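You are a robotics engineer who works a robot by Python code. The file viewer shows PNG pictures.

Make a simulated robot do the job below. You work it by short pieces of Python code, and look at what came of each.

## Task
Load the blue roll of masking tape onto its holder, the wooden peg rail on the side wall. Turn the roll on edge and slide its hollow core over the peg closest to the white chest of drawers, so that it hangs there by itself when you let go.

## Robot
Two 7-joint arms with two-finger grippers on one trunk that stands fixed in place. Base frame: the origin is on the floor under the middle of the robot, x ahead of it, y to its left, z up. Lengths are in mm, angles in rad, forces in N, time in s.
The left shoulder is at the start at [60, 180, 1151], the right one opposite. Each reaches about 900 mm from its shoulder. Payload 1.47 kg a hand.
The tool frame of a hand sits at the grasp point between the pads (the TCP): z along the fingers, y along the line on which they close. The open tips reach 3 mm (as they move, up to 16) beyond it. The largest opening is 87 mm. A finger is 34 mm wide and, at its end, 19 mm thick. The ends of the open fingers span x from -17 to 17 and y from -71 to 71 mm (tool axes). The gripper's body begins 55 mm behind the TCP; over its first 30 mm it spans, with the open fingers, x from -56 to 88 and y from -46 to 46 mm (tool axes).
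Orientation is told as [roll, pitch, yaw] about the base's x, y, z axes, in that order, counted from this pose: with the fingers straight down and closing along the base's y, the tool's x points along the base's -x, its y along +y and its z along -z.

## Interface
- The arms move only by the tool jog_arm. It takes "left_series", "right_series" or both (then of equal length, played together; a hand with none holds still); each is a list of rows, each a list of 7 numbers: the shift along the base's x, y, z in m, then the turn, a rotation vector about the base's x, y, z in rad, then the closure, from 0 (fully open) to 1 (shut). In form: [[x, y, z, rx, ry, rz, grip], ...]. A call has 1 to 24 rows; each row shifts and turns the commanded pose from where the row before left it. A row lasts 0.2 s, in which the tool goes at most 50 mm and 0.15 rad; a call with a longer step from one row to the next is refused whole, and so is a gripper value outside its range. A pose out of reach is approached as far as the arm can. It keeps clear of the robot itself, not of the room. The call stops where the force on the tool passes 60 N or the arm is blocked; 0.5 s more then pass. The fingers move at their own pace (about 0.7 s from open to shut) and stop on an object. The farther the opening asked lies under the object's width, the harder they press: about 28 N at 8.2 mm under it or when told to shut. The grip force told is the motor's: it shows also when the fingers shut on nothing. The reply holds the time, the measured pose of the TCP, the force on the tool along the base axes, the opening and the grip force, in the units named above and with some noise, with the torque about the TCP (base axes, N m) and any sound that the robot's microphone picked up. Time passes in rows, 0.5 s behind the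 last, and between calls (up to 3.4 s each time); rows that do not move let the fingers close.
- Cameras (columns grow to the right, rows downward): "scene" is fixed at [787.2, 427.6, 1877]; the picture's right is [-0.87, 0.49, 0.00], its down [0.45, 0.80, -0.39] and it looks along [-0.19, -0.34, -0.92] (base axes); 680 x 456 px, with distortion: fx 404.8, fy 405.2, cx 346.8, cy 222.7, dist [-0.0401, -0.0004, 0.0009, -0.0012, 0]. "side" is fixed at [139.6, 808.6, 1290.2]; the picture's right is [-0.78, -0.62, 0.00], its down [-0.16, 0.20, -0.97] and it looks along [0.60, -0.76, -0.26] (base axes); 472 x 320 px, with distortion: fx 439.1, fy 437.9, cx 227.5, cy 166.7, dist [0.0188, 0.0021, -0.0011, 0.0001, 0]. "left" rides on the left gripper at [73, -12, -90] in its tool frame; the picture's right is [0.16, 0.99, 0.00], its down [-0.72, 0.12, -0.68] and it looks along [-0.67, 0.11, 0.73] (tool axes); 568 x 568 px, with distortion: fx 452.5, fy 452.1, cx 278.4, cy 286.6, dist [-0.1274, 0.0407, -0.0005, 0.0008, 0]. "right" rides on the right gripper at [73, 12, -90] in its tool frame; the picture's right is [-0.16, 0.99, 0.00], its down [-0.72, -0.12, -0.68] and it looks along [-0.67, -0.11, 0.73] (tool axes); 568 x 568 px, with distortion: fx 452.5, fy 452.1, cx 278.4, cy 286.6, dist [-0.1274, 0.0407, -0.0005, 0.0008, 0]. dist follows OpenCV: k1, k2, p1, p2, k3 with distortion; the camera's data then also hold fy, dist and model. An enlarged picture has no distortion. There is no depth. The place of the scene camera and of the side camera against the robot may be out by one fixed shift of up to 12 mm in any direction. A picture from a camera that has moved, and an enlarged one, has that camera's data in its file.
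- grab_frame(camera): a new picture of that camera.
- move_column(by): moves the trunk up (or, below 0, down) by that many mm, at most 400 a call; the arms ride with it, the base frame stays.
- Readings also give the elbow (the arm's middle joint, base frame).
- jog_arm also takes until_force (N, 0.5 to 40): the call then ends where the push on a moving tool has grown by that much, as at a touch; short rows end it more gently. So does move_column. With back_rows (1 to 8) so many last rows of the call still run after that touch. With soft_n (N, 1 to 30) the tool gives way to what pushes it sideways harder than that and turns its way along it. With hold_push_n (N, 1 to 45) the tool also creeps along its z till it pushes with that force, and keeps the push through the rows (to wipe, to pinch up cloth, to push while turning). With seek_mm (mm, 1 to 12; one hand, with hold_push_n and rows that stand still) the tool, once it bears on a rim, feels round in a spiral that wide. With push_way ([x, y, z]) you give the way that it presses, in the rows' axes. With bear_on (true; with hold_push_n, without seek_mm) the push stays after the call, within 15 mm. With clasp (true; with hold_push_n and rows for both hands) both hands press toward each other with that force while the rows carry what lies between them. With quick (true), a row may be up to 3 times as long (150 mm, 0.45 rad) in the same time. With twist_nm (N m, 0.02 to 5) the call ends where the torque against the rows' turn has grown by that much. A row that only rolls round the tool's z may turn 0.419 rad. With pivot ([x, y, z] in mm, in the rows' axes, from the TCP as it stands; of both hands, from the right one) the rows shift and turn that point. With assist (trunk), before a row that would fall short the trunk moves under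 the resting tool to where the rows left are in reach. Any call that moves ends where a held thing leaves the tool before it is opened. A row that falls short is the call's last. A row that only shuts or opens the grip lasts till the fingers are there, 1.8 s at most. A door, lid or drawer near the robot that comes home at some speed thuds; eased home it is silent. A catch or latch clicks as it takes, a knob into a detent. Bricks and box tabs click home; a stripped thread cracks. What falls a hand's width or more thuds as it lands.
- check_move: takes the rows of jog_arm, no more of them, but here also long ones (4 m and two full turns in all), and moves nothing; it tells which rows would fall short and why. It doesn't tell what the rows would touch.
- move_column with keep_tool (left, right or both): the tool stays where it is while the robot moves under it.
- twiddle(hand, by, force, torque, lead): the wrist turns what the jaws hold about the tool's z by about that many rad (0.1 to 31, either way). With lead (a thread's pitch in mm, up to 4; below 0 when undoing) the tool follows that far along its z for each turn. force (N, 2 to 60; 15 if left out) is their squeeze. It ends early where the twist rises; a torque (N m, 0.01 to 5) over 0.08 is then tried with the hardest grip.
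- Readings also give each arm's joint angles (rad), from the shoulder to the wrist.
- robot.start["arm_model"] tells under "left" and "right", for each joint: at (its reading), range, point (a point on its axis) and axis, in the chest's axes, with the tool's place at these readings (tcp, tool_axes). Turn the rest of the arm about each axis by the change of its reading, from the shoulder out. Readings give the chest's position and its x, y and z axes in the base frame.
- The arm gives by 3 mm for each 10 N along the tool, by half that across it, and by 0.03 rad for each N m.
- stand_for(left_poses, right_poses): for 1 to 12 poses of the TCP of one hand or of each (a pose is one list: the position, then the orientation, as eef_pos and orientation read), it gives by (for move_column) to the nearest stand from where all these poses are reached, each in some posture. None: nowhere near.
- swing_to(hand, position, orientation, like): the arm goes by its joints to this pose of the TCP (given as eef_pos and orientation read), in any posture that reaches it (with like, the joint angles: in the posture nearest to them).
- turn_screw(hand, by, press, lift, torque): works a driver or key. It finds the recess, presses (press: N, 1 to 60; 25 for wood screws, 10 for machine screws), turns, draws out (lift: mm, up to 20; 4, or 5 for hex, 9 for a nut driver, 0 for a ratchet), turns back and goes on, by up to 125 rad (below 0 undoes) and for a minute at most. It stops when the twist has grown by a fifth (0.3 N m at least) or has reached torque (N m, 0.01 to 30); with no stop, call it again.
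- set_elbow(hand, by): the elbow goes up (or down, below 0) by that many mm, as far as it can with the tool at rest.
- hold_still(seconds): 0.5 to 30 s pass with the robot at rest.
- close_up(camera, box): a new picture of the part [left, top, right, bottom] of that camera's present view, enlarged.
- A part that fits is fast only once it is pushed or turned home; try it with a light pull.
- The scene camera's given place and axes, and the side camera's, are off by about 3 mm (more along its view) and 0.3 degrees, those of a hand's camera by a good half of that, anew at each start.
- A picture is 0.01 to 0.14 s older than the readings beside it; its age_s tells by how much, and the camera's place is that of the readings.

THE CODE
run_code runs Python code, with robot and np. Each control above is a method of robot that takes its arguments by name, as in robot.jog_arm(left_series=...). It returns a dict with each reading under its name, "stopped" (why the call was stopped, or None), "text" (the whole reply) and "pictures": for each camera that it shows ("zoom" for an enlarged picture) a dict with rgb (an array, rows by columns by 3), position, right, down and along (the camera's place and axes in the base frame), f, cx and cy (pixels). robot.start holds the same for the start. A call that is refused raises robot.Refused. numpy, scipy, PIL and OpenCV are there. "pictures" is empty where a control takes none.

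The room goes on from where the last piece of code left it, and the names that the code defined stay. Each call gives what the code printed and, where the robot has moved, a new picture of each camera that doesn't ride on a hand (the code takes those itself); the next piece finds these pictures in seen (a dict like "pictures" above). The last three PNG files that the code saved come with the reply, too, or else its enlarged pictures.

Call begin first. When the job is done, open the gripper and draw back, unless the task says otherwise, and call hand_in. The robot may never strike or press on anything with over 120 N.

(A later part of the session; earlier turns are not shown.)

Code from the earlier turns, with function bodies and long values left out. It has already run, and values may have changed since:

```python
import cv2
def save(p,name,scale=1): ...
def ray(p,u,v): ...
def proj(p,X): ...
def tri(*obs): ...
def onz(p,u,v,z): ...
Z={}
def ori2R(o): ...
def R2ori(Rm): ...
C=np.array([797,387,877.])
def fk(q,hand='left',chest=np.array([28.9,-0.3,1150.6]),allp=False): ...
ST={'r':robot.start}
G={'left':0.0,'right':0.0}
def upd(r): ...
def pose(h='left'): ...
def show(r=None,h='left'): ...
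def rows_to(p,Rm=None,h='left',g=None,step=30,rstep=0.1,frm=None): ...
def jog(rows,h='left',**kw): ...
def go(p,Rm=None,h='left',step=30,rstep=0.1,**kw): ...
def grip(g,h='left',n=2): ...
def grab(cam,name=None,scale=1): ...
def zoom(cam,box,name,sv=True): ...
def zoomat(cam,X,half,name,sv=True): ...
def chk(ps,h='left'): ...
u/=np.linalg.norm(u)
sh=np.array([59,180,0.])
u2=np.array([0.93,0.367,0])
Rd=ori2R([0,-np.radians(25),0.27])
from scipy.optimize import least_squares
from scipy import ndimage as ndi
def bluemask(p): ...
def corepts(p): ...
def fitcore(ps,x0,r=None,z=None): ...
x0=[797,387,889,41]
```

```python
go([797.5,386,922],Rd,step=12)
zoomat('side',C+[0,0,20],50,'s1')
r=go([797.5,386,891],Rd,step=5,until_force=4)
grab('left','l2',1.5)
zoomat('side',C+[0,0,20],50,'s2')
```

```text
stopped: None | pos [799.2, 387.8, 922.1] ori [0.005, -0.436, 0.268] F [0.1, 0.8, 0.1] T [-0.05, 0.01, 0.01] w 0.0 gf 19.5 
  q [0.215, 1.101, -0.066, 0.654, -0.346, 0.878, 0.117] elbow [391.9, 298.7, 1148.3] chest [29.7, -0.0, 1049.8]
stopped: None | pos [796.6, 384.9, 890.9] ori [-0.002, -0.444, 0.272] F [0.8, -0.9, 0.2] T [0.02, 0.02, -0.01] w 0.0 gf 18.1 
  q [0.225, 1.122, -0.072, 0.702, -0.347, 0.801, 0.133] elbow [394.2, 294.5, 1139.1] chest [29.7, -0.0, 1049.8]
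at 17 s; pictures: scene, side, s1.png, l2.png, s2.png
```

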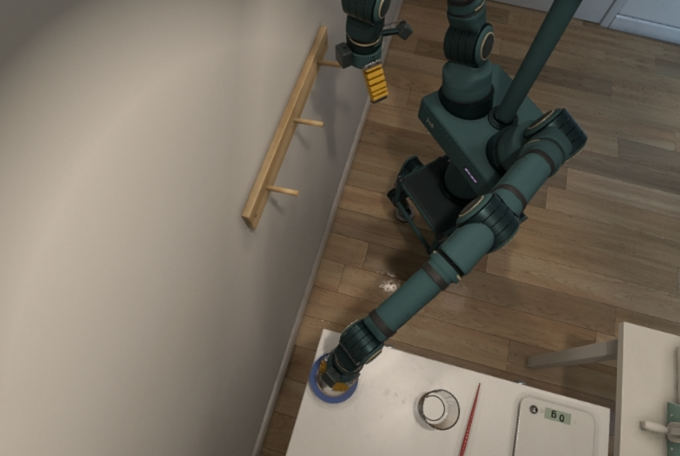

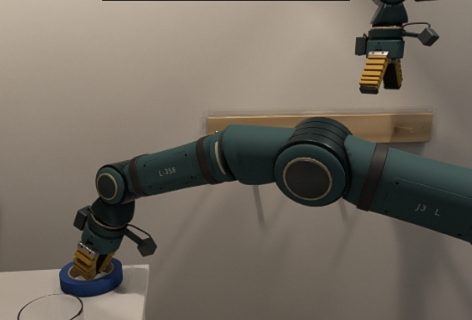

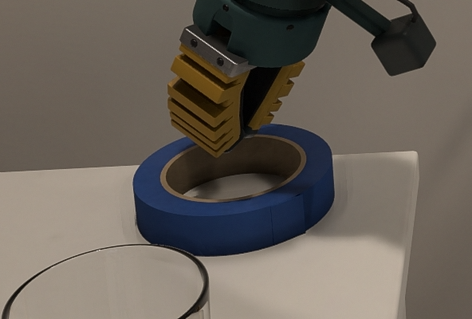

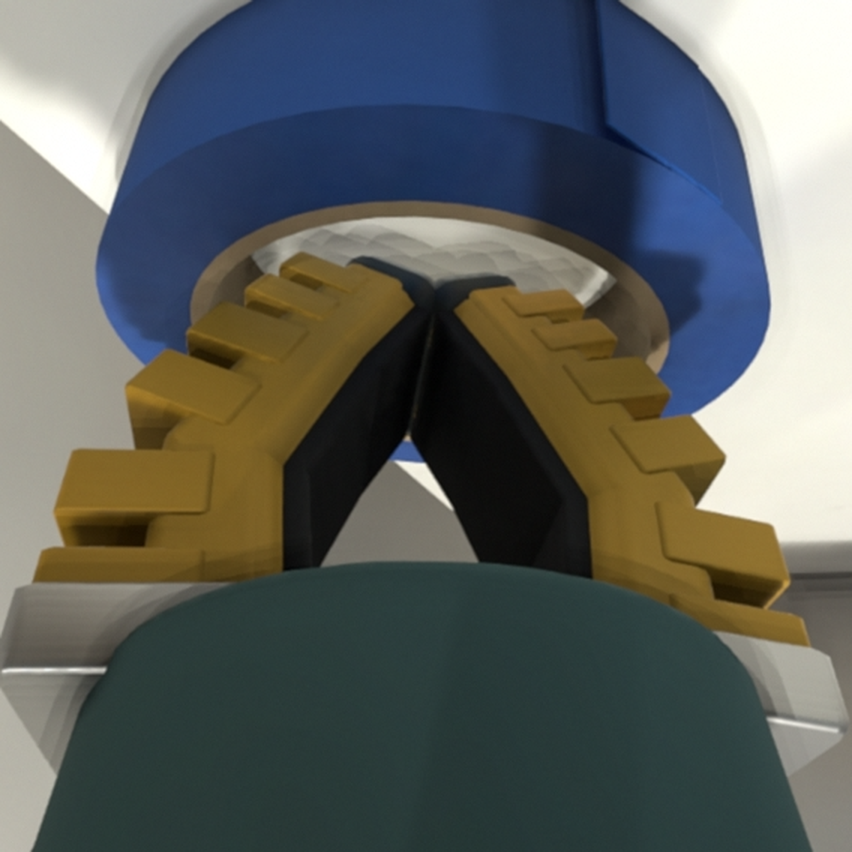

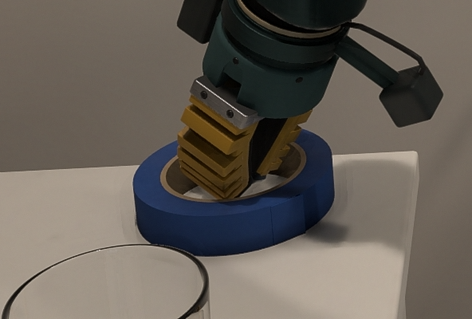

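```python
r=go([760,396,890],Rd,step=5,until_force=8)
zoomat('side',[760,396,895],50,'s1')
if not r['stopped']:
    r=go([722,407,890],Rd,step=5,until_force=8)
grab('left','l2',1.5)
zoomat('side',[730,405,895],50,'s2')
```

```text
stopped: None | pos [760.9, 395.7, 889.9] ori [-0.003, -0.429, 0.27] F [-0.8, 0.5, 0.3] T [-0.02, 0.0, 0.0] w 0.0 gf 18.5 
  q [0.236, 0.981, -0.093, 0.977, -0.36, 0.675, 0.152] elbow [374.5, 312.6, 1187.2] chest [29.7, -0.0, 1049.8]
stopped: None | pos [721.4, 407.9, 891.0] ori [0.006, -0.439, 0.267] F [0.0, -0.1, -0.1] T [0.02, 0.01, 0.01] w 0.0 gf 18.5 
  q [0.243, 0.859, -0.124, 1.213, -0.379, 0.546, 0.168] elbow [352.6, 324.8, 1222.3] chest [29.6, -0.0, 1049.8]
at 22 s; pictures: scene, side, s1.png, l2.png, s2.png
```

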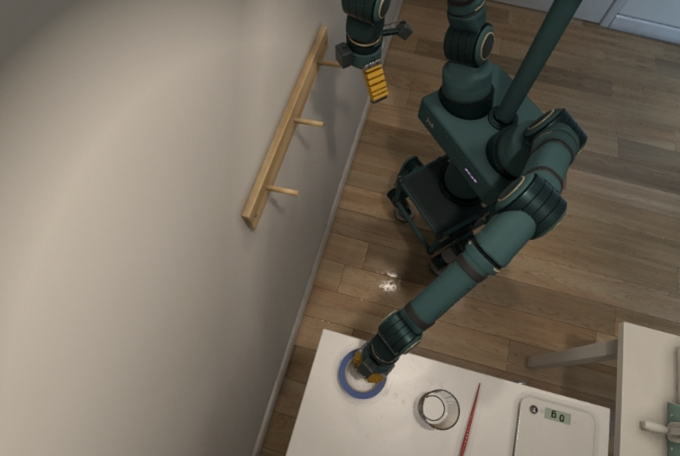

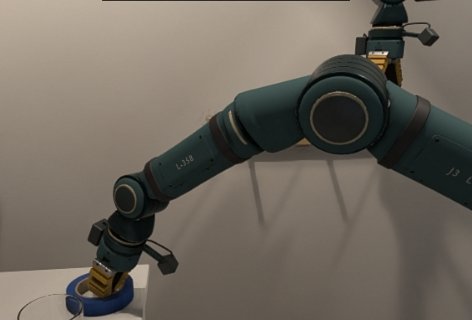

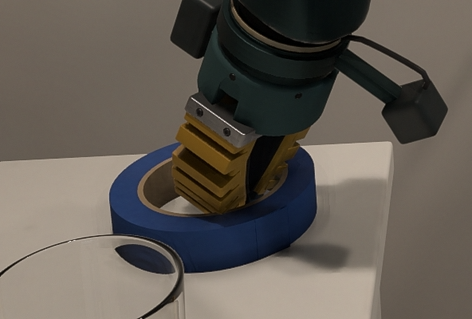

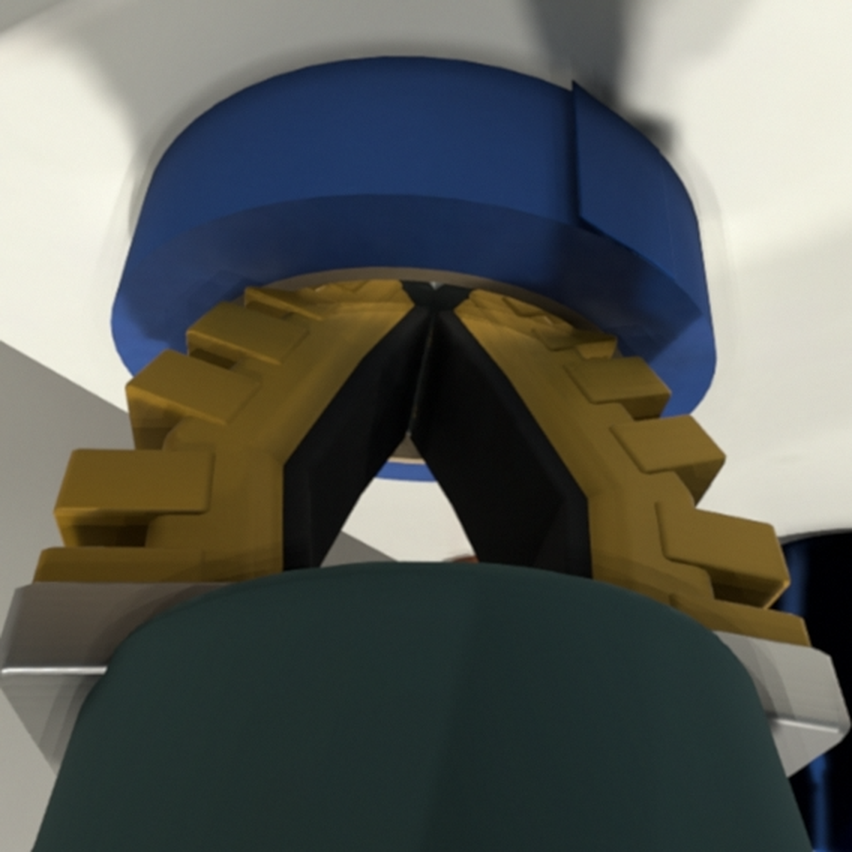

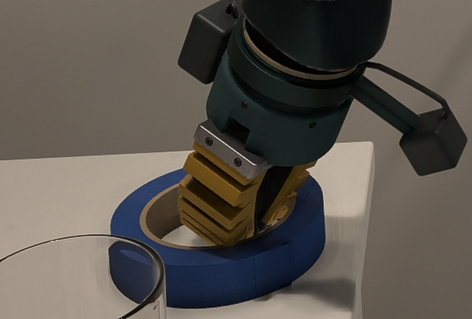

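```python
go([730,408,891],Rd,step=5)
go([730,408,935],Rd,step=10)
go([700,400,965],Rd,step=15)
grab('left','l3',1.5)
print(fitcore([Z['l3']],[733,408,888,41.2],z=888),fitcore([Z['l3']],[733,408,888,41.2],r=41.2))
```

```text
stopped: None | pos [729.1, 407.1, 891.6] ori [-0.001, -0.431, 0.271] F [0.4, 0.7, 0.2] T [0.0, -0.04, -0.05] w 0.0 gf 18.5 
  q [0.251, 0.885, -0.108, 1.154, -0.367, 0.585, 0.152] elbow [350.6, 323.9, 1212.9] chest [29.7, -0.1, 1049.8]
stopped: None | pos [730.0, 409.0, 934.8] ori [-0.002, -0.443, 0.271] F [0.2, 0.2, -1.0] T [0.0, 0.01, 0.02] w 0.0 gf 18.6 
  q [0.232, 0.824, -0.103, 1.147, -0.36, 0.648, 0.143] elbow [340.3, 320.4, 1231.6] chest [29.7, -0.0, 1049.8]
stopped: None | pos [701.3, 400.0, 963.9] ori [0.0, -0.434, 0.269] F [0.3, 0.5, -0.1] T [-0.01, 0.02, -0.02] w 0.0 gf 18.7 
  q [0.201, 0.703, -0.122, 1.29, -0.372, 0.639, 0.166] elbow [317.7, 314.9, 1269.2] chest [29.9, 0.1, 1049.8]
Traceback (most recent call last):
  File "code13", line 6, in <module>
    print(fitcore([Z['l3']],[733,408,888,41.2],z=888),fitcore([Z['l3']],[733,408,888,41.2],r=41.2))
          ~~~~~~~^^^^^^^^^^^^^^^^^^^^^^^^^^^^^^^^^^^^
  File "code10", line 14, in fitcore
    rays=[[ray(p,*q) for q in corepts(p)] for p in ps]
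                              ~~~~~~~^^^
  File "code10", line 11, in corepts
    c=max(holes,key=cv2.contourArea)[:,0].astype(float)
      ~~~^^^^^^^^^^^^^^^^^^^^^^^^^^^
ValueError: max() iterable argument is empty
at 25 s; pictures: scene, side, l3.png
```

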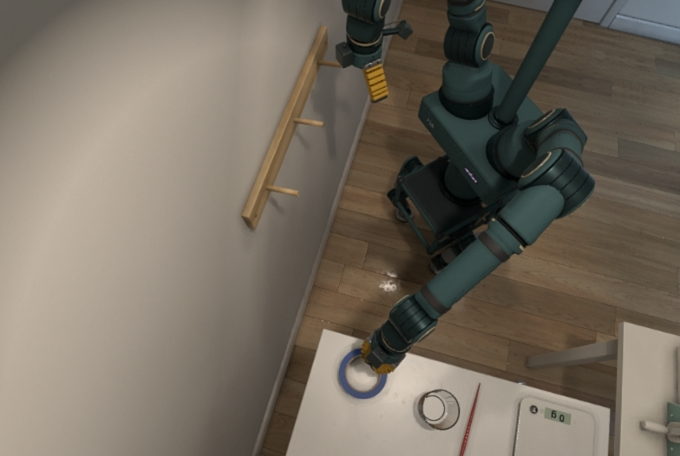

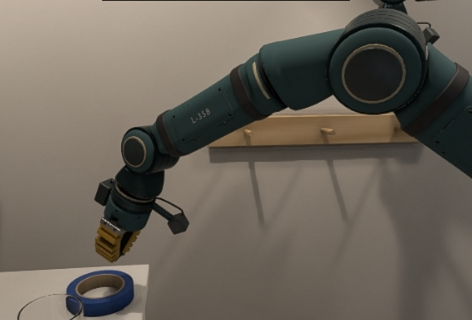

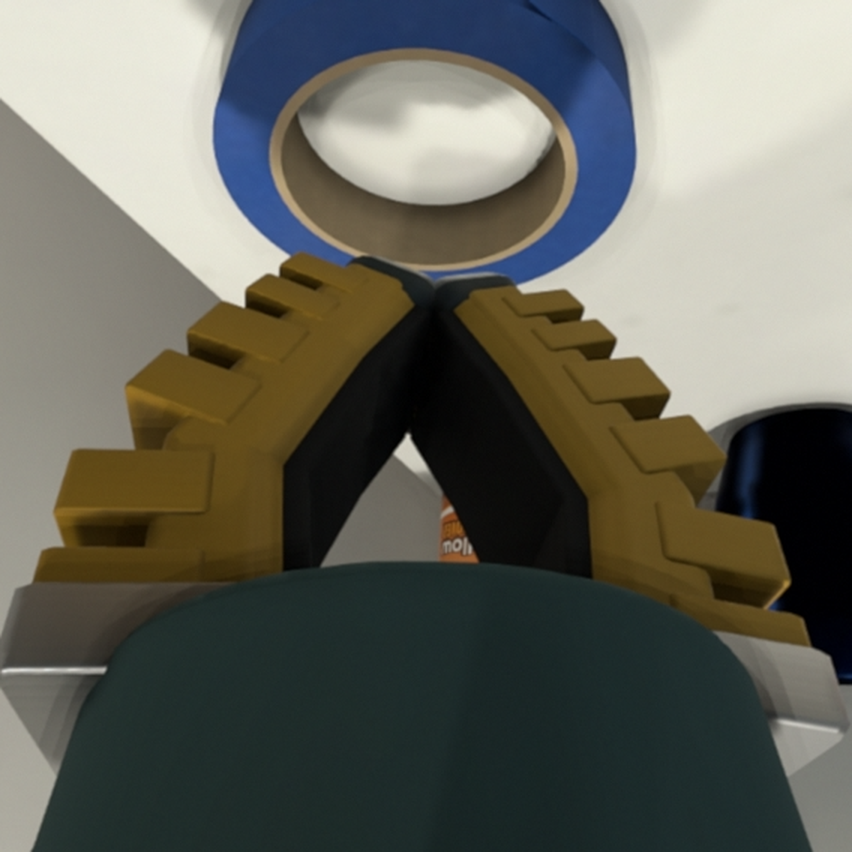

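```python
def corepts(p):
    im=cv2.GaussianBlur(np.asarray(p['rgb']).astype(np.float32),(0,0),0.8)
    b=bluemask(p)
    tan=(im[...,0]>im[...,2]*1.2)&(im[...,0]<im[...,2]*2.2)&(im[...,0]>im[...,1]*1.08)&(im[...,0]>50)
    e=b&~ndi.binary_erosion(b)&ndi.binary_dilation(tan,iterations=3)
    v,uu=np.nonzero(e);c=np.stack([uu,v],1).astype(float)
    return c[::max(1,len(c)//100)]
print(fitcore([Z['l3']],[733,408,888,41.2],z=888),fitcore([Z['l3']],[733,408,888,41.2],r=41.2))
print('tape end',onz(Z['l3'],553/1.5,22/1.5,888))
C2=fitcore([Z['l3']],[733,408,888,41.2],z=888)[0][:2]
yaw=1.9
Rg=ori2R([0,0,yaw]);rad=Rg[:,1]
Pg=np.array([*C2,881])+rad*45.5
print(Pg)
print(chk([(Pg+[0,0,90],Rg),(Pg,Rg)])['text'])
grip(0.55)
go(Pg+[0,0,100],ori2R([0,0,0.27]))
go(Pg+[0,0,80],Rg,rstep=0.13)
grab('left','l4',1.5)
```

```text
(array([735.75 , 410.308, 888.   ,  40.897]), np.float64(148.94048088234945)) (array([ 647.814,  367.048, 1016.7  ,   41.2  ]), np.float64(8.193339120171526e-12))
tape end [680.781 415.338 888.   ]
[692.693 395.599 881.   ]
every row is in reach
stopped: None | pos [701.2, 400.0, 964.4] ori [0.0, -0.431, 0.27] F [0.1, 0.4, -0.1] T [-0.01, -0.01, 0.01] w 40.3 gf 3.9 
  q [0.199, 0.703, -0.122, 1.288, -0.372, 0.641, 0.166] elbow [317.7, 314.9, 1269.2] chest [29.7, -0.0, 1049.8]
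stopped: None | pos [693.1, 396.7, 981.3] ori [-0.004, -0.002, 0.27] F [-0.6, -0.6, 0.2] T [0.03, 0.02, -0.01] w 40.3 gf 4.5 
  q [0.223, 0.934, -0.079, 0.738, -0.276, 1.379, 0.044] elbow [365.9, 313.5, 1202.2] chest [29.6, 0.1, 1049.8]
stopped: None | pos [692.2, 394.3, 959.4] ori [0.005, 0.0, 1.904] F [0.4, 0.0, -0.1] T [-0.04, 0.01, 0.02] w 40.3 gf 4.3 
  q [0.126, 0.965, -0.361, 0.775, -0.037, 1.323, 1.59] elbow [374.1, 292.8, 1198.7] chest [29.8, -0.0, 1049.8]
at 30 s; pictures: scene, side, l4.png
```

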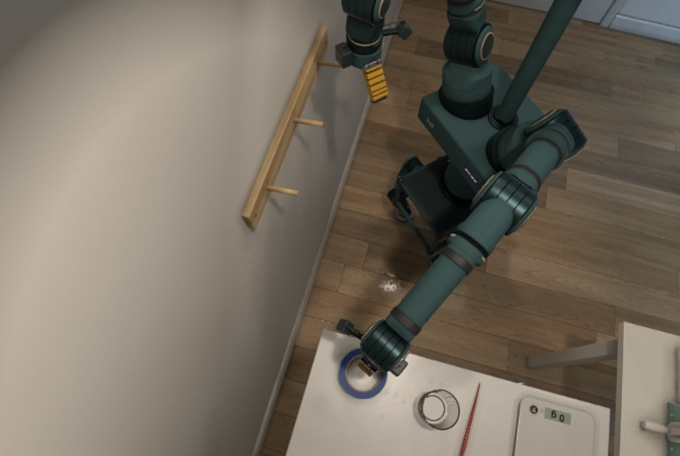

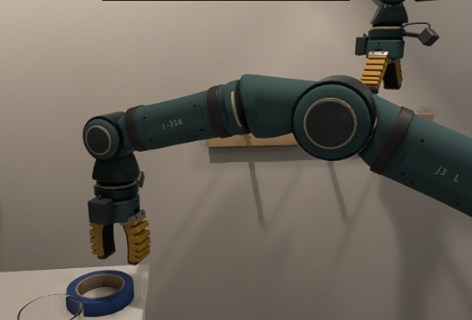

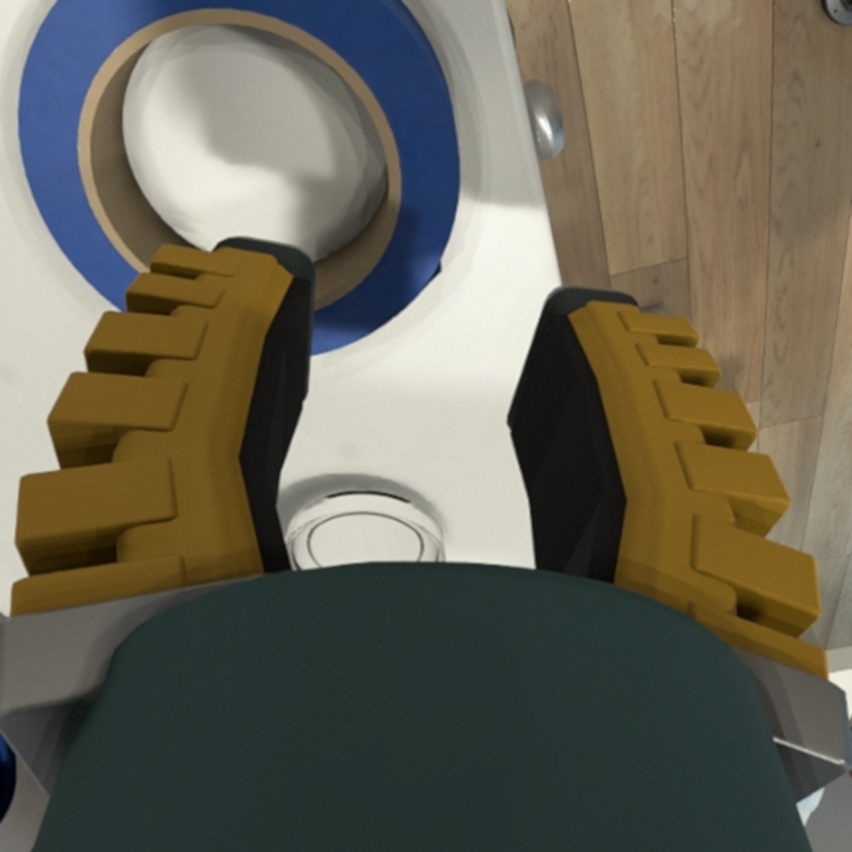

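```python
def fitcore2(ps,x0,tol=4):
    rays=[]
    for p in ps:
        for q in corepts(p):
            P=onz(p,*q,x0[2])
            if abs(np.hypot(P[0]-x0[0],P[1]-x0[1])-x0[3])<tol: rays.append(ray(p,*q))
    o=np.array([a for a,b in rays]);d=np.array([b for a,b in rays])
    def res(x):
        P=o+d*((x[2]-o[:,2])/d[:,2])[:,None];return np.hypot(P[:,0]-x[0],P[:,1]-x[1])-x[3]
    s=least_squares(res,x0,loss='soft_l1',f_scale=0.5);return s.x,np.std(s.fun),len(rays)
f=fitcore2([Z['l3'],Z['l4']],[735.7,410.3,888,41.]);print(f)
C2=f[0][:2];ztop=f[0][2]
Pg=np.array([*C2,ztop-24+18.5])+rad*45.0;print(Pg)
go(Pg+[0,0,30],Rg,step=12)
grab('left','l5',1.5)
zoomat('side',Pg+[15,0,10],45,'s1')
```

```text
(array([735.024, 410.348, 888.393,  40.501]), np.float64(0.4575967819973539), 212)
[692.441 395.8   882.893]
stopped: None | pos [693.8, 395.8, 914.8] ori [-0.001, -0.006, 1.893] F [-0.5, 0.4, 0.4] T [-0.03, 0.0, -0.01] w 40.3 gf 4.5 
  q [0.141, 1.007, -0.361, 0.827, -0.037, 1.222, 1.581] elbow [381.6, 289.4, 1186.2] chest [29.7, -0.0, 1049.8]
at 32 s; pictures: scene, side, l5.png, s1.png
```

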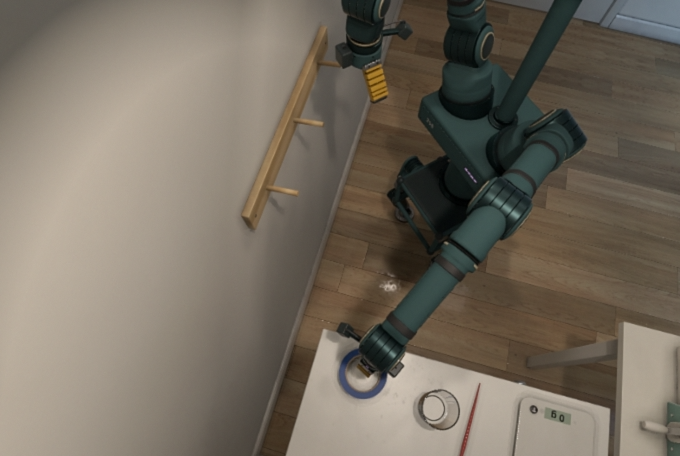

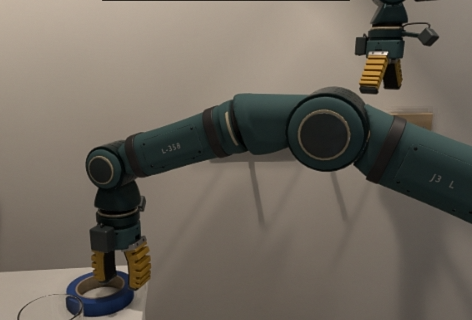

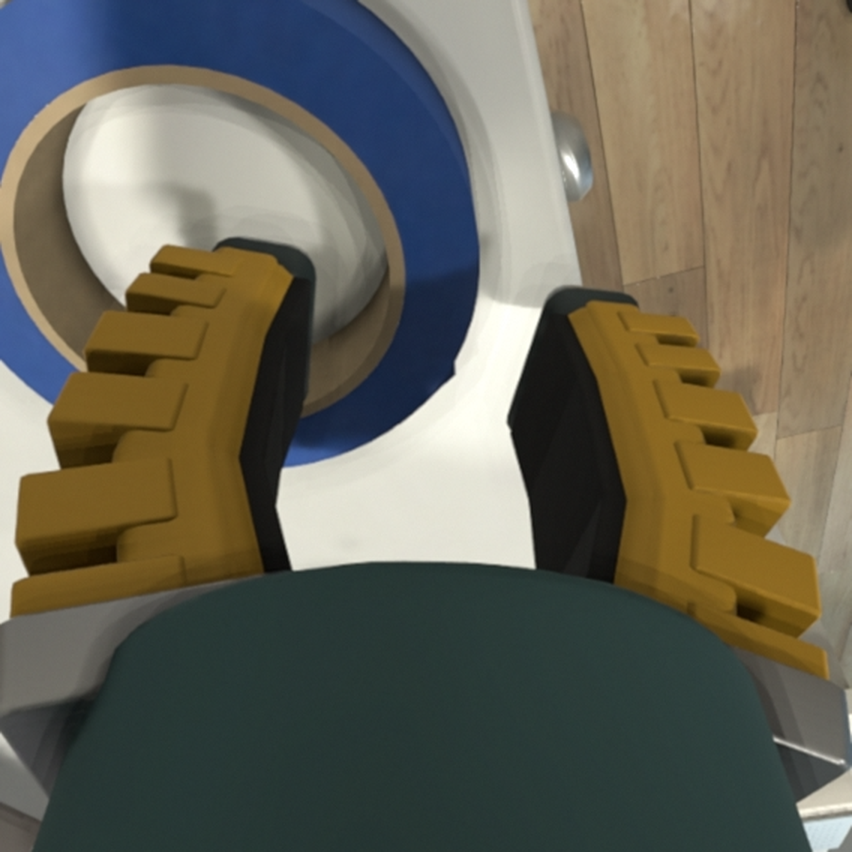

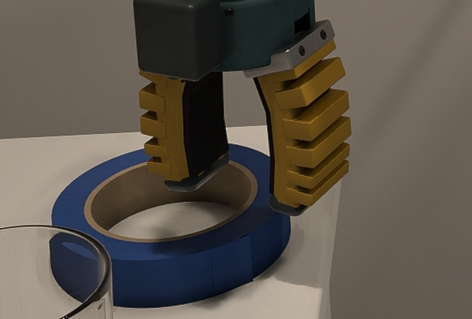

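```python
r=upd(robot.hold_still(seconds=2));show(r);F0=np.array(r['left_wrist_force'])
r=go([Pg[0],Pg[1],882.0],Rg,step=4,until_force=4)
r=upd(robot.hold_still(seconds=0.5));show(r)
grab('left','l6',1.5)
zoomat('side',Pg+[15,0,10],45,'s1')
```

```text
stopped: None | pos [693.7, 395.8, 915.3] ori [-0.001, -0.006, 1.893] F [-0.2, -1.0, -0.8] T [-0.03, 0.0, -0.01] w 40.3 gf 4.6 
  q [0.14, 1.005, -0.361, 0.827, -0.037, 1.222, 1.581] elbow [381.6, 289.4, 1186.2] chest [29.7, -0.0, 1049.8]
stopped: None | pos [693.3, 396.6, 881.5] ori [-0.001, 0.003, 1.898] F [-0.3, 0.9, 0.0] T [0.05, -0.01, -0.01] w 40.3 gf 5.1 
  q [0.161, 1.04, -0.356, 0.852, -0.026, 1.159, 1.578] elbow [386.7, 295.5, 1170.4] chest [29.8, -0.0, 1049.8]
stopped: None | pos [693.3, 396.6, 881.5] ori [-0.001, 0.003, 1.898] F [0.6, 0.3, 0.7] T [0.0, -0.01, -0.01] w 40.3 gf 4.0 
  q [0.161, 1.04, -0.356, 0.852, -0.026, 1.159, 1.578] elbow [386.7, 295.5, 1170.4] chest [29.7, -0.0, 1049.8]
at 36 s; pictures: scene, side, l6.png, s1.png
```

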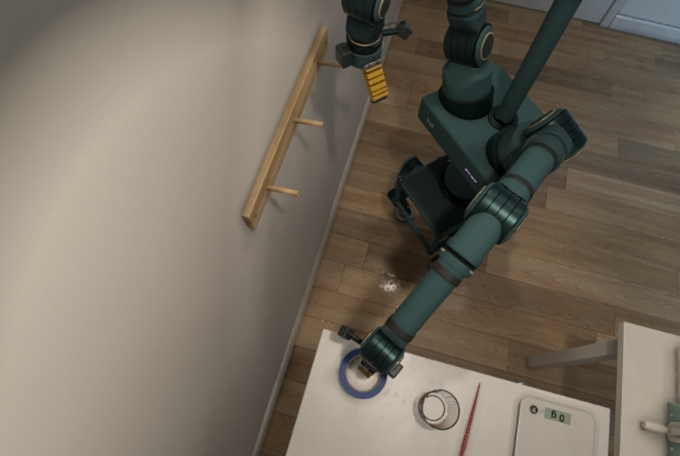

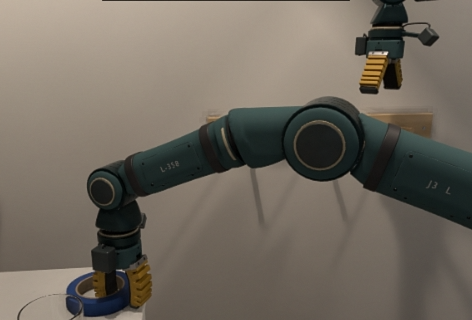

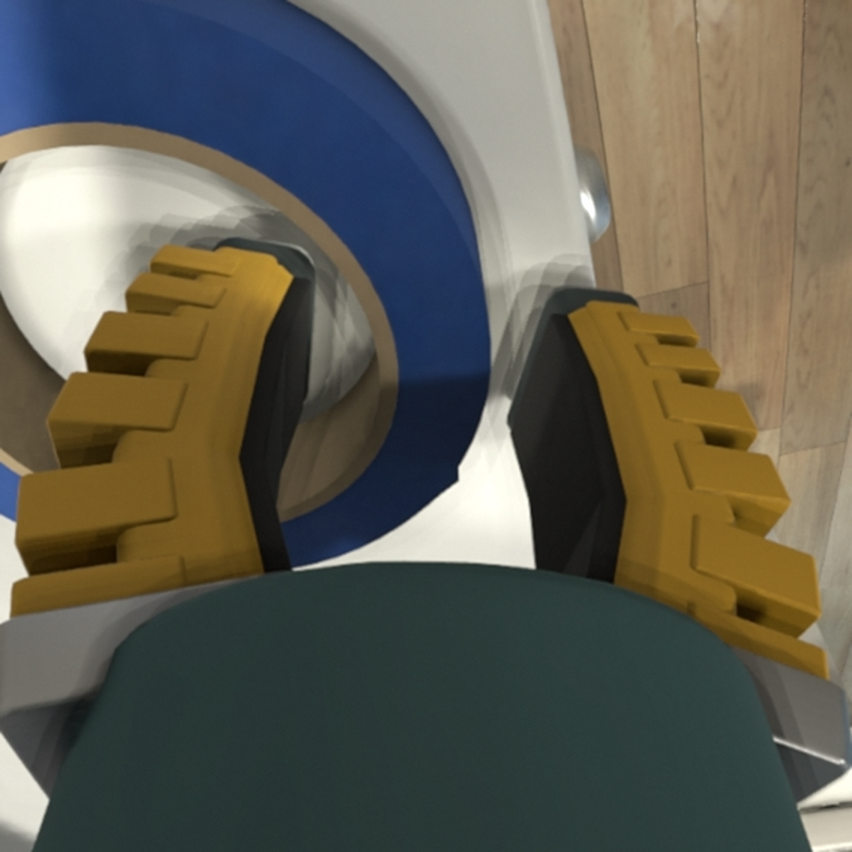

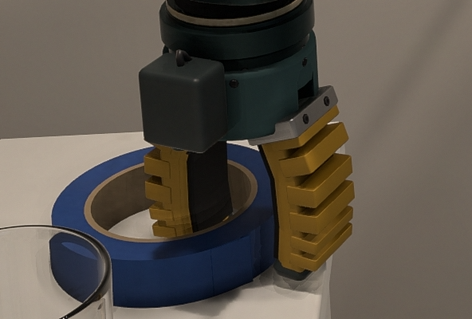

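```python
grip(0.68,n=2);grip(0.78,n=2);grip(0.92,n=4)
grab('left','l7',1.5)
p,_=pose()
go(p+[0,0,25],None,step=6)
grab('left','l8',1.5)
zoomat('side',Pg+[25,0,30],45,'s1')
```

```text
stopped: None | pos [693.3, 396.6, 881.6] ori [-0.001, 0.003, 1.898] F [-0.4, -0.1, 1.1] T [0.0, 0.03, -0.08] w 29.2 gf 5.5 
  q [0.161, 1.04, -0.356, 0.852, -0.026, 1.159, 1.578] elbow [386.7, 295.5, 1170.4] chest [29.7, -0.0, 1049.8]
stopped: None | pos [693.3, 396.6, 881.5] ori [-0.001, 0.003, 1.898] F [-0.1, -0.1, 0.0] T [-0.01, 0.0, 0.01] w 20.7 gf 5.5 
  q [0.161, 1.04, -0.356, 0.852, -0.026, 1.159, 1.578] elbow [386.7, 295.5, 1170.4] chest [29.7, -0.0, 1049.8]
stopped: None | pos [692.2, 395.6, 881.4] ori [-0.001, 0.003, 1.898] F [0.0, 0.9, 2.3] T [0.01, -0.05, 0.02] w 13.5 gf 19.6 
  q [0.161, 1.04, -0.356, 0.852, -0.026, 1.161, 1.578] elbow [386.8, 293.2, 1173.8] chest [29.5, -0.1, 1049.8]
stopped: None | pos [691.1, 395.3, 906.7] ori [-0.001, 0.004, 1.898] F [0.4, 0.0, 0.7] T [-0.03, -0.03, -0.01] w 77.8 gf 1.2 
  q [0.164, 1.002, -0.314, 0.845, -0.07, 1.203, 1.597] elbow [379.4, 296.6, 1183.6] chest [30.8, 1.4, 1049.5]
at 42 s; pictures: scene, side, l7.png, l8.png, s1.png
```

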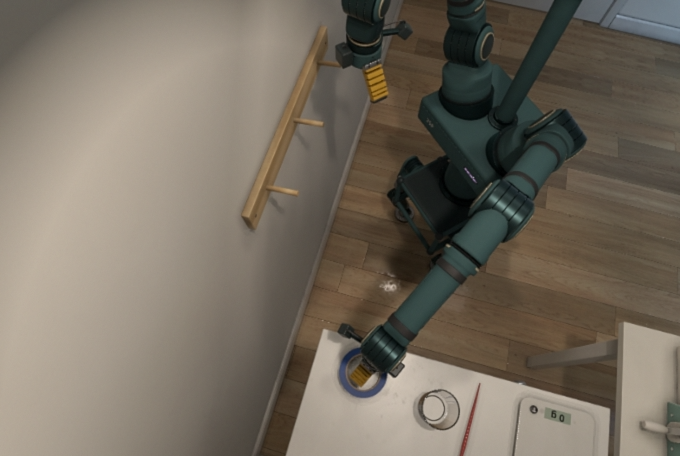

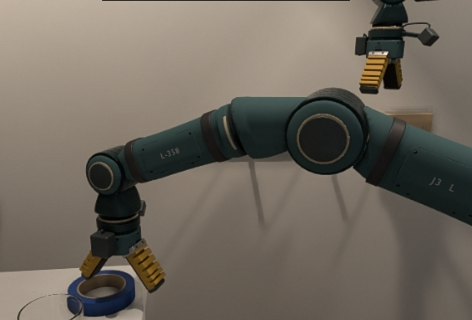

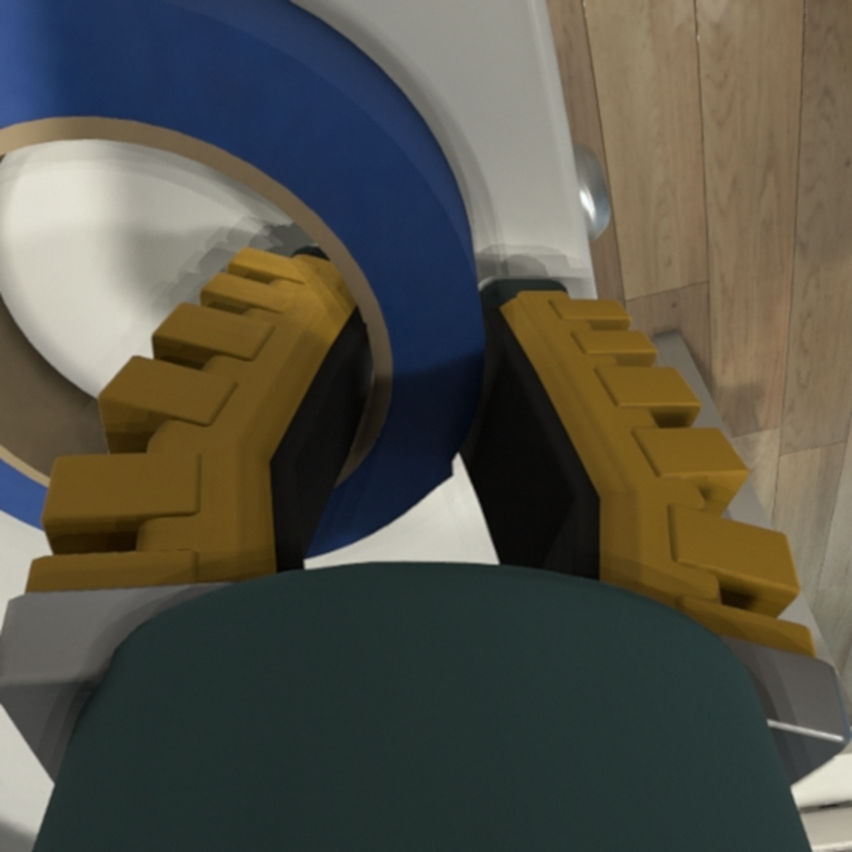

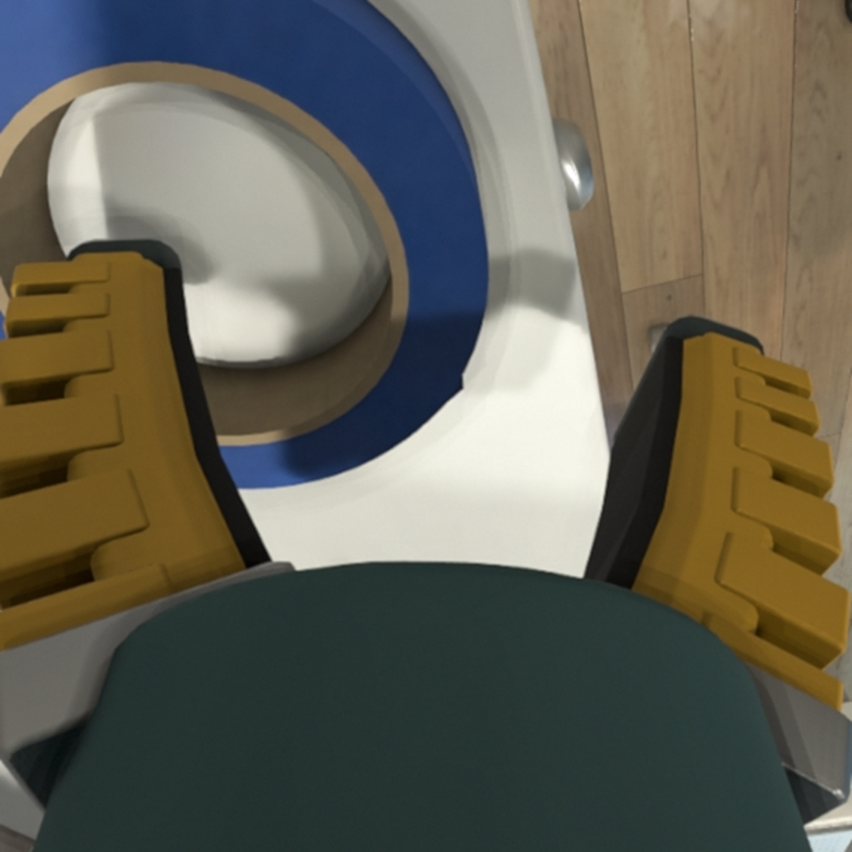

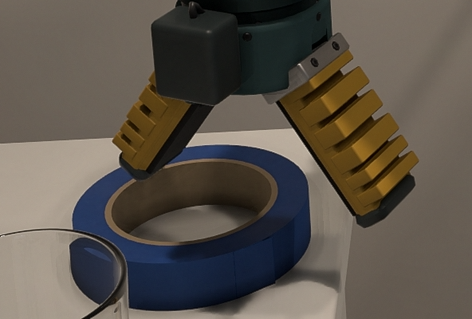

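```python
print(ST['r']['text']);print(G)
print(rows_to(pose()[0]+[0,0,25],None,'left',step=6,rstep=0.1))
r=upd(robot.hold_still(seconds=1));print(r['text'])
```

```text
t: 41.1
left_eef_pos: [691.1, 395.3, 906.7]
left_orientation: [-0.001, 0.004, 1.898]
left_wrist_force: [0.4, 0.0, 0.7]
left_ft_torque: [-0.03, -0.03, -0.01]
left_gripper_width: 77.8
left_finger_force: 1.2
left_joint angles: [0.164, 1.002, -0.314, 0.845, -0.07, 1.203, 1.597]
left_elbow: [379.4, 296.6, 1183.6]
right_eef_pos: [456.4, -91.3, 1204.4]
right_orientation: [0.001, 0.001, 0.0]
right_wrist_force: [1.1, 0.6, 0.2]
right_ft_torque: [0.04, -0.05, -0.02]
right_gripper_width: 86.8
right_finger_force: 0.0
right_joint angles: [-0.37, 0.202, 0.117, 1.637, -0.332, 1.478, 0.548]
right_elbow: [156.7, -256.9, 1393.9]
left joints allow a turn about the tool's z of: [4.887, -1.571]
trunk travel left (down, up): [-50.0, 180.0]
chest position: [30.8, 1.4, 1049.5]
chest axes: [[1.0, 0.0, 0.0], [0.0, 1.0, -0.0001], [0.0, 0.0001, 1.0]]
{'left': 0.92, 'right': 0.0}
[[0.0, 0.0, 0.005, 0.0, 0.0, 0.0, 0.92], [0.0, 0.0, 0.005, 0.0, 0.0, 0.0, 0.92], [0.0, 0.0, 0.005, 0.0, 0.0, 0.0, 0.92], [0.0, 0.0, 0.005, 0.0, 0.0, 0.0, 0.92], [0.0, 0.0, 0.005, 0.0, 0.0, 0.0, 0.92]]
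t: 42.8
left_eef_pos: [691.2, 395.1, 906.6]
left_orientation: [-0.001, 0.003, 1.898]
left_wrist_force: [0.8, 0.4, 0.6]
left_mean force: [-0.01, -0.02, -0.17]
left_ft_torque: [-0.02, -0.01, -0.03]
left_gripper_width: 8.1
left_finger_force: 5.5
left_joint angles: [0.162, 1.004, -0.314, 0.845, -0.07, 1.203, 1.597]
left_elbow: [379.4, 296.6, 1183.6]
right_eef_pos: [456.4, -91.4, 1204.3]
right_orientation: [0.001, 0.001, 0.0]
right_wrist_force: [0.6, 0.9, 0.5]
right_mean force: [0.05, 0.31, 0.39]
right_ft_torque: [-0.02, -0.02, -0.02]
right_gripper_width: 86.8
right_finger_force: 0.0
right_joint angles: [-0.37, 0.202, 0.117, 1.637, -0.333, 1.477, 0.548]
right_elbow: [156.7, -256.9, 1393.9]
trunk travel left (down, up): [-50.0, 180.0]
chest position: [30.8, 1.3, 1049.5]
chest axes: [[1.0, 0.0, 0.0], [0.0, 1.0, 0.0], [0.0, 0.0, 1.0]]
at 43 s; pictures: scene, side
```

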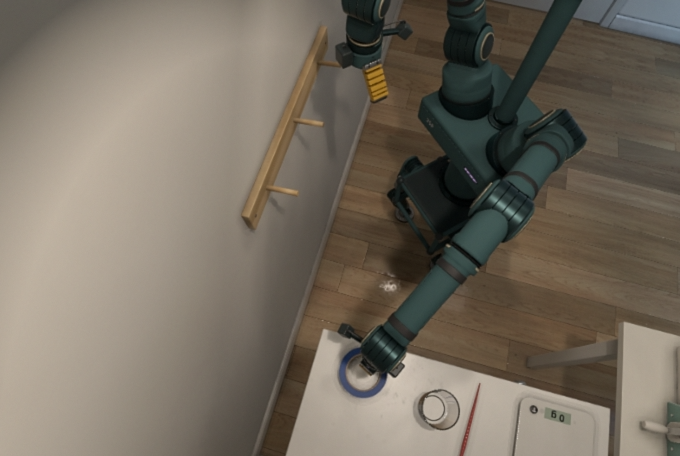

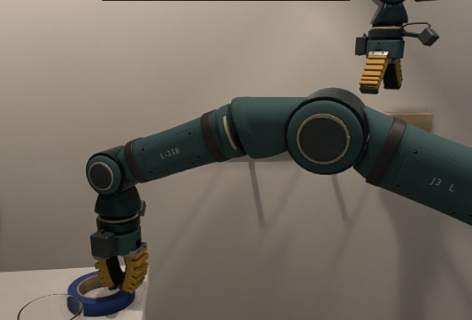

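```python
go([Pg[0],Pg[1],925],Rg,step=8)
grip(0.55,n=4)
grab('left','l9',1.5)
f=fitcore2([Z['l9']],[735,410.3,888.4,40.6],tol=6);print(f)
f2=fitcore2([Z['l9'],Z['l8']],[735,410.3,888.4,40.6],tol=6);print(f2)
f3=fitcore2([Z['l5'],Z['l4']],[735,410.3,888.4,40.6],tol=6);print(f3)
zoomat('side',Pg+[25,0,20],45,'s1')
```

```text
stopped: stopped in row 2 (left hand): the held thing left the tool; the commanded pose is now the measured one | pos [691.2, 395.2, 906.4] ori [-0.001, 0.003, 1.898] F [0.5, 0.0, -0.6] T [0.0, -0.05, -0.01] w 8.1 gf 5.7 
  q [0.162, 1.004, -0.316, 0.846, -0.07, 1.203, 1.597] elbow [379.4, 296.6, 1183.6] chest [31.0, 1.4, 1049.5]
stopped: None | pos [690.8, 395.0, 907.2] ori [-0.001, 0.003, 1.898] F [0.1, 0.0, -0.3] T [-0.02, 0.01, -0.01] w 40.5 gf 4.1 
  q [0.162, 1.002, -0.316, 0.848, -0.07, 1.203, 1.597] elbow [380.2, 297.3, 1184.7] chest [30.8, 1.3, 1049.5]
(array([725.7, 330.8, 995.5,   0. ]), np.float64(1.1896043853588896e-12), 107)
(array([725.798, 331.141, 995.029,   0.211]), np.float64(0.03266062612956954), 223)
(array([735.395, 413.379, 882.096,  42.378]), np.float64(0.8594018256745398), 220)
at 45 s; pictures: scene, side, l9.png, s1.png
```

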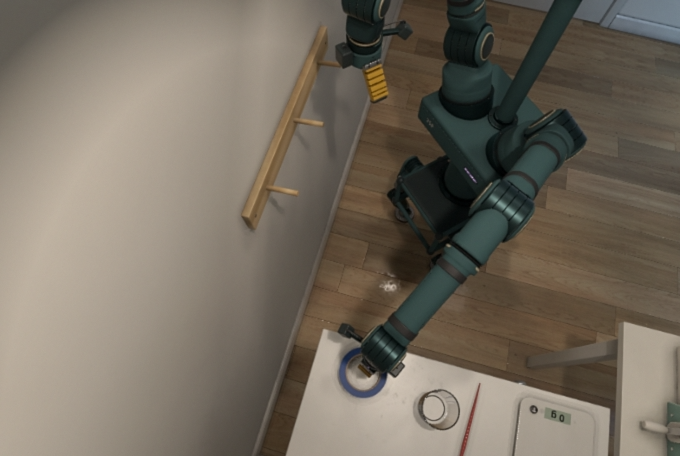

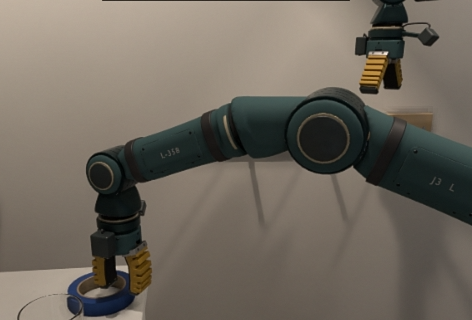

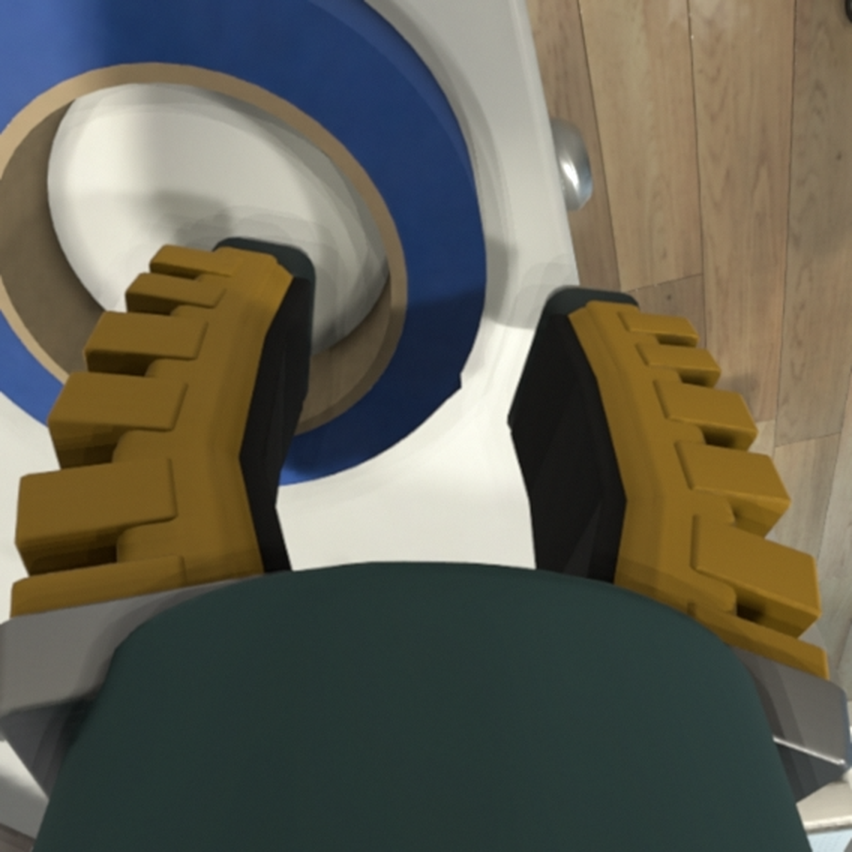

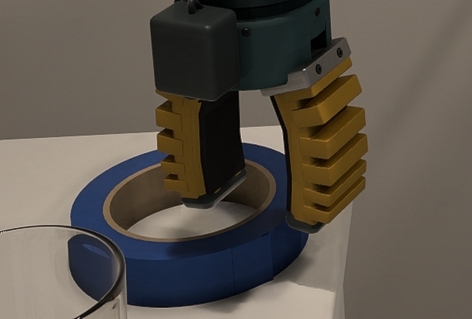

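```python
def fitxy(p,x0,z,r,tol=6):
    P=np.array([onz(p,*q,z) for q in corepts(p)])[:,:2]
    P=P[abs(np.linalg.norm(P-x0,axis=1)-r)<tol]
    s=least_squares(lambda x:np.linalg.norm(P-x[:2],axis=1)-x[2],[*x0,r],loss='soft_l1',f_scale=0.5);return s.x,np.std(s.fun)
for k in ['l4','l5','l6','l7','l8','l9']: print(k,fitxy(Z[k],np.array([735,410.3]),888.4,40.6))
C3=fitxy(Z['l9'],np.array([735,410.3]),888.4,40.6)[0][:2]
Pg=np.array([*C3,882.0])+rad*45.0;print(Pg)
r=go(Pg,Rg,step=4,until_force=4)
grip(0.7,n=2);grip(0.8,n=2);grip(1.0,n=5)
for i in range(3):
    r=upd(robot.hold_still(seconds=1.5));show(r);print(r['left_mean force'])
grab('left','l10',1.5)
zoomat('side',Pg+[25,0,20],45,'s1')
```

```text
l4 (array([735.018, 410.511,  40.541]), np.float64(0.5880503534466417))
l5 (array([735.163, 408.931,  40.453]), np.float64(0.8465586187005857))
l6 (array([734.439, 408.296,  39.955]), np.float64(1.4220213643931574))
l7 (array([735.64 , 408.023,  39.417]), np.float64(1.3438560162662536))
l8 (array([732.754, 406.403,  39.817]), np.float64(0.3320698048492088))
l9 (array([732.566, 406.65 ,  39.877]), np.float64(1.8631962577637582))
[689.982 392.102 882.   ]
stopped: None | pos [690.6, 391.9, 879.9] ori [0.0, 0.003, 1.898] F [0.2, -0.3, -0.2] T [-0.04, 0.0, -0.01] w 40.5 gf 4.4 
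  q [0.168, 1.025, -0.316, 0.878, -0.066, 1.148, 1.6] elbow [380.4, 298.1, 1177.2] chest [30.8, 1.3, 1049.5]
stopped: None | pos [690.6, 391.8, 879.9] ori [-0.001, 0.003, 1.898] F [0.9, -0.3, 0.2] T [0.01, -0.01, -0.03] w 28.4 gf 5.1 
  q [0.168, 1.025, -0.316, 0.878, -0.066, 1.148, 1.6] elbow [380.4, 298.1, 1177.2] chest [30.8, 1.3, 1049.5]
stopped: None | pos [690.6, 391.8, 879.9] ori [-0.001, 0.003, 1.898] F [-0.6, 0.1, 0.1] T [0.01, 0.03, -0.02] w 19.2 gf 5.1 
  q [0.168, 1.025, -0.316, 0.878, -0.066, 1.148, 1.6] elbow [380.4, 298.1, 1177.2] chest [30.8, 1.3, 1049.5]
stopped: None | pos [689.7, 392.3, 881.1] ori [-0.001, 0.003, 1.898] F [-0.7, 0.1, 3.7] T [0.03, 0.0, -0.01] w 8.2 gf 29.9 
  q [0.168, 1.023, -0.316, 0.876, -0.066, 1.15, 1.6] elbow [384.0, 297.4, 1178.3] chest [30.5, 1.2, 1049.5]
stopped: None | pos [689.7, 392.3, 881.1] ori [-0.001, 0.003, 1.898] F [-1.3, 0.0, 3.0] T [0.01, 0.02, -0.03] w 8.2 gf 30.4 
  q [0.168, 1.023, -0.316, 0.876, -0.066, 1.15, 1.6] elbow [384.0, 297.4, 1178.3] chest [30.5, 1.2, 1049.5]
[-0.26, -0.04, 3.55]
stopped: None | pos [689.7, 392.3, 881.1] ori [-0.003, 0.003, 1.898] F [-0.8, 0.2, 4.2] T [0.03, 0.01, -0.04] w 7.4 gf 30.2 
  q [0.168, 1.023, -0.316, 0.876, -0.066, 1.15, 1.6] elbow [382.2, 300.1, 1178.8] chest [30.5, 1.2, 1049.5]
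[-0.13, 0.04, 3.62]
stopped: None | pos [689.7, 392.3, 881.1] ori [-0.003, 0.003, 1.898] F [-0.6, -0.9, 3.5] T [0.03, -0.01, -0.02] w 7.4 gf 30.3 
  q [0.168, 1.023, -0.316, 0.876, -0.066, 1.15, 1.6] elbow [382.2, 300.1, 1178.8] chest [30.5, 1.2, 1049.5]
[-0.03, -0.19, 3.46]
at 55 s; pictures: scene, side, l10.png, s1.png
```

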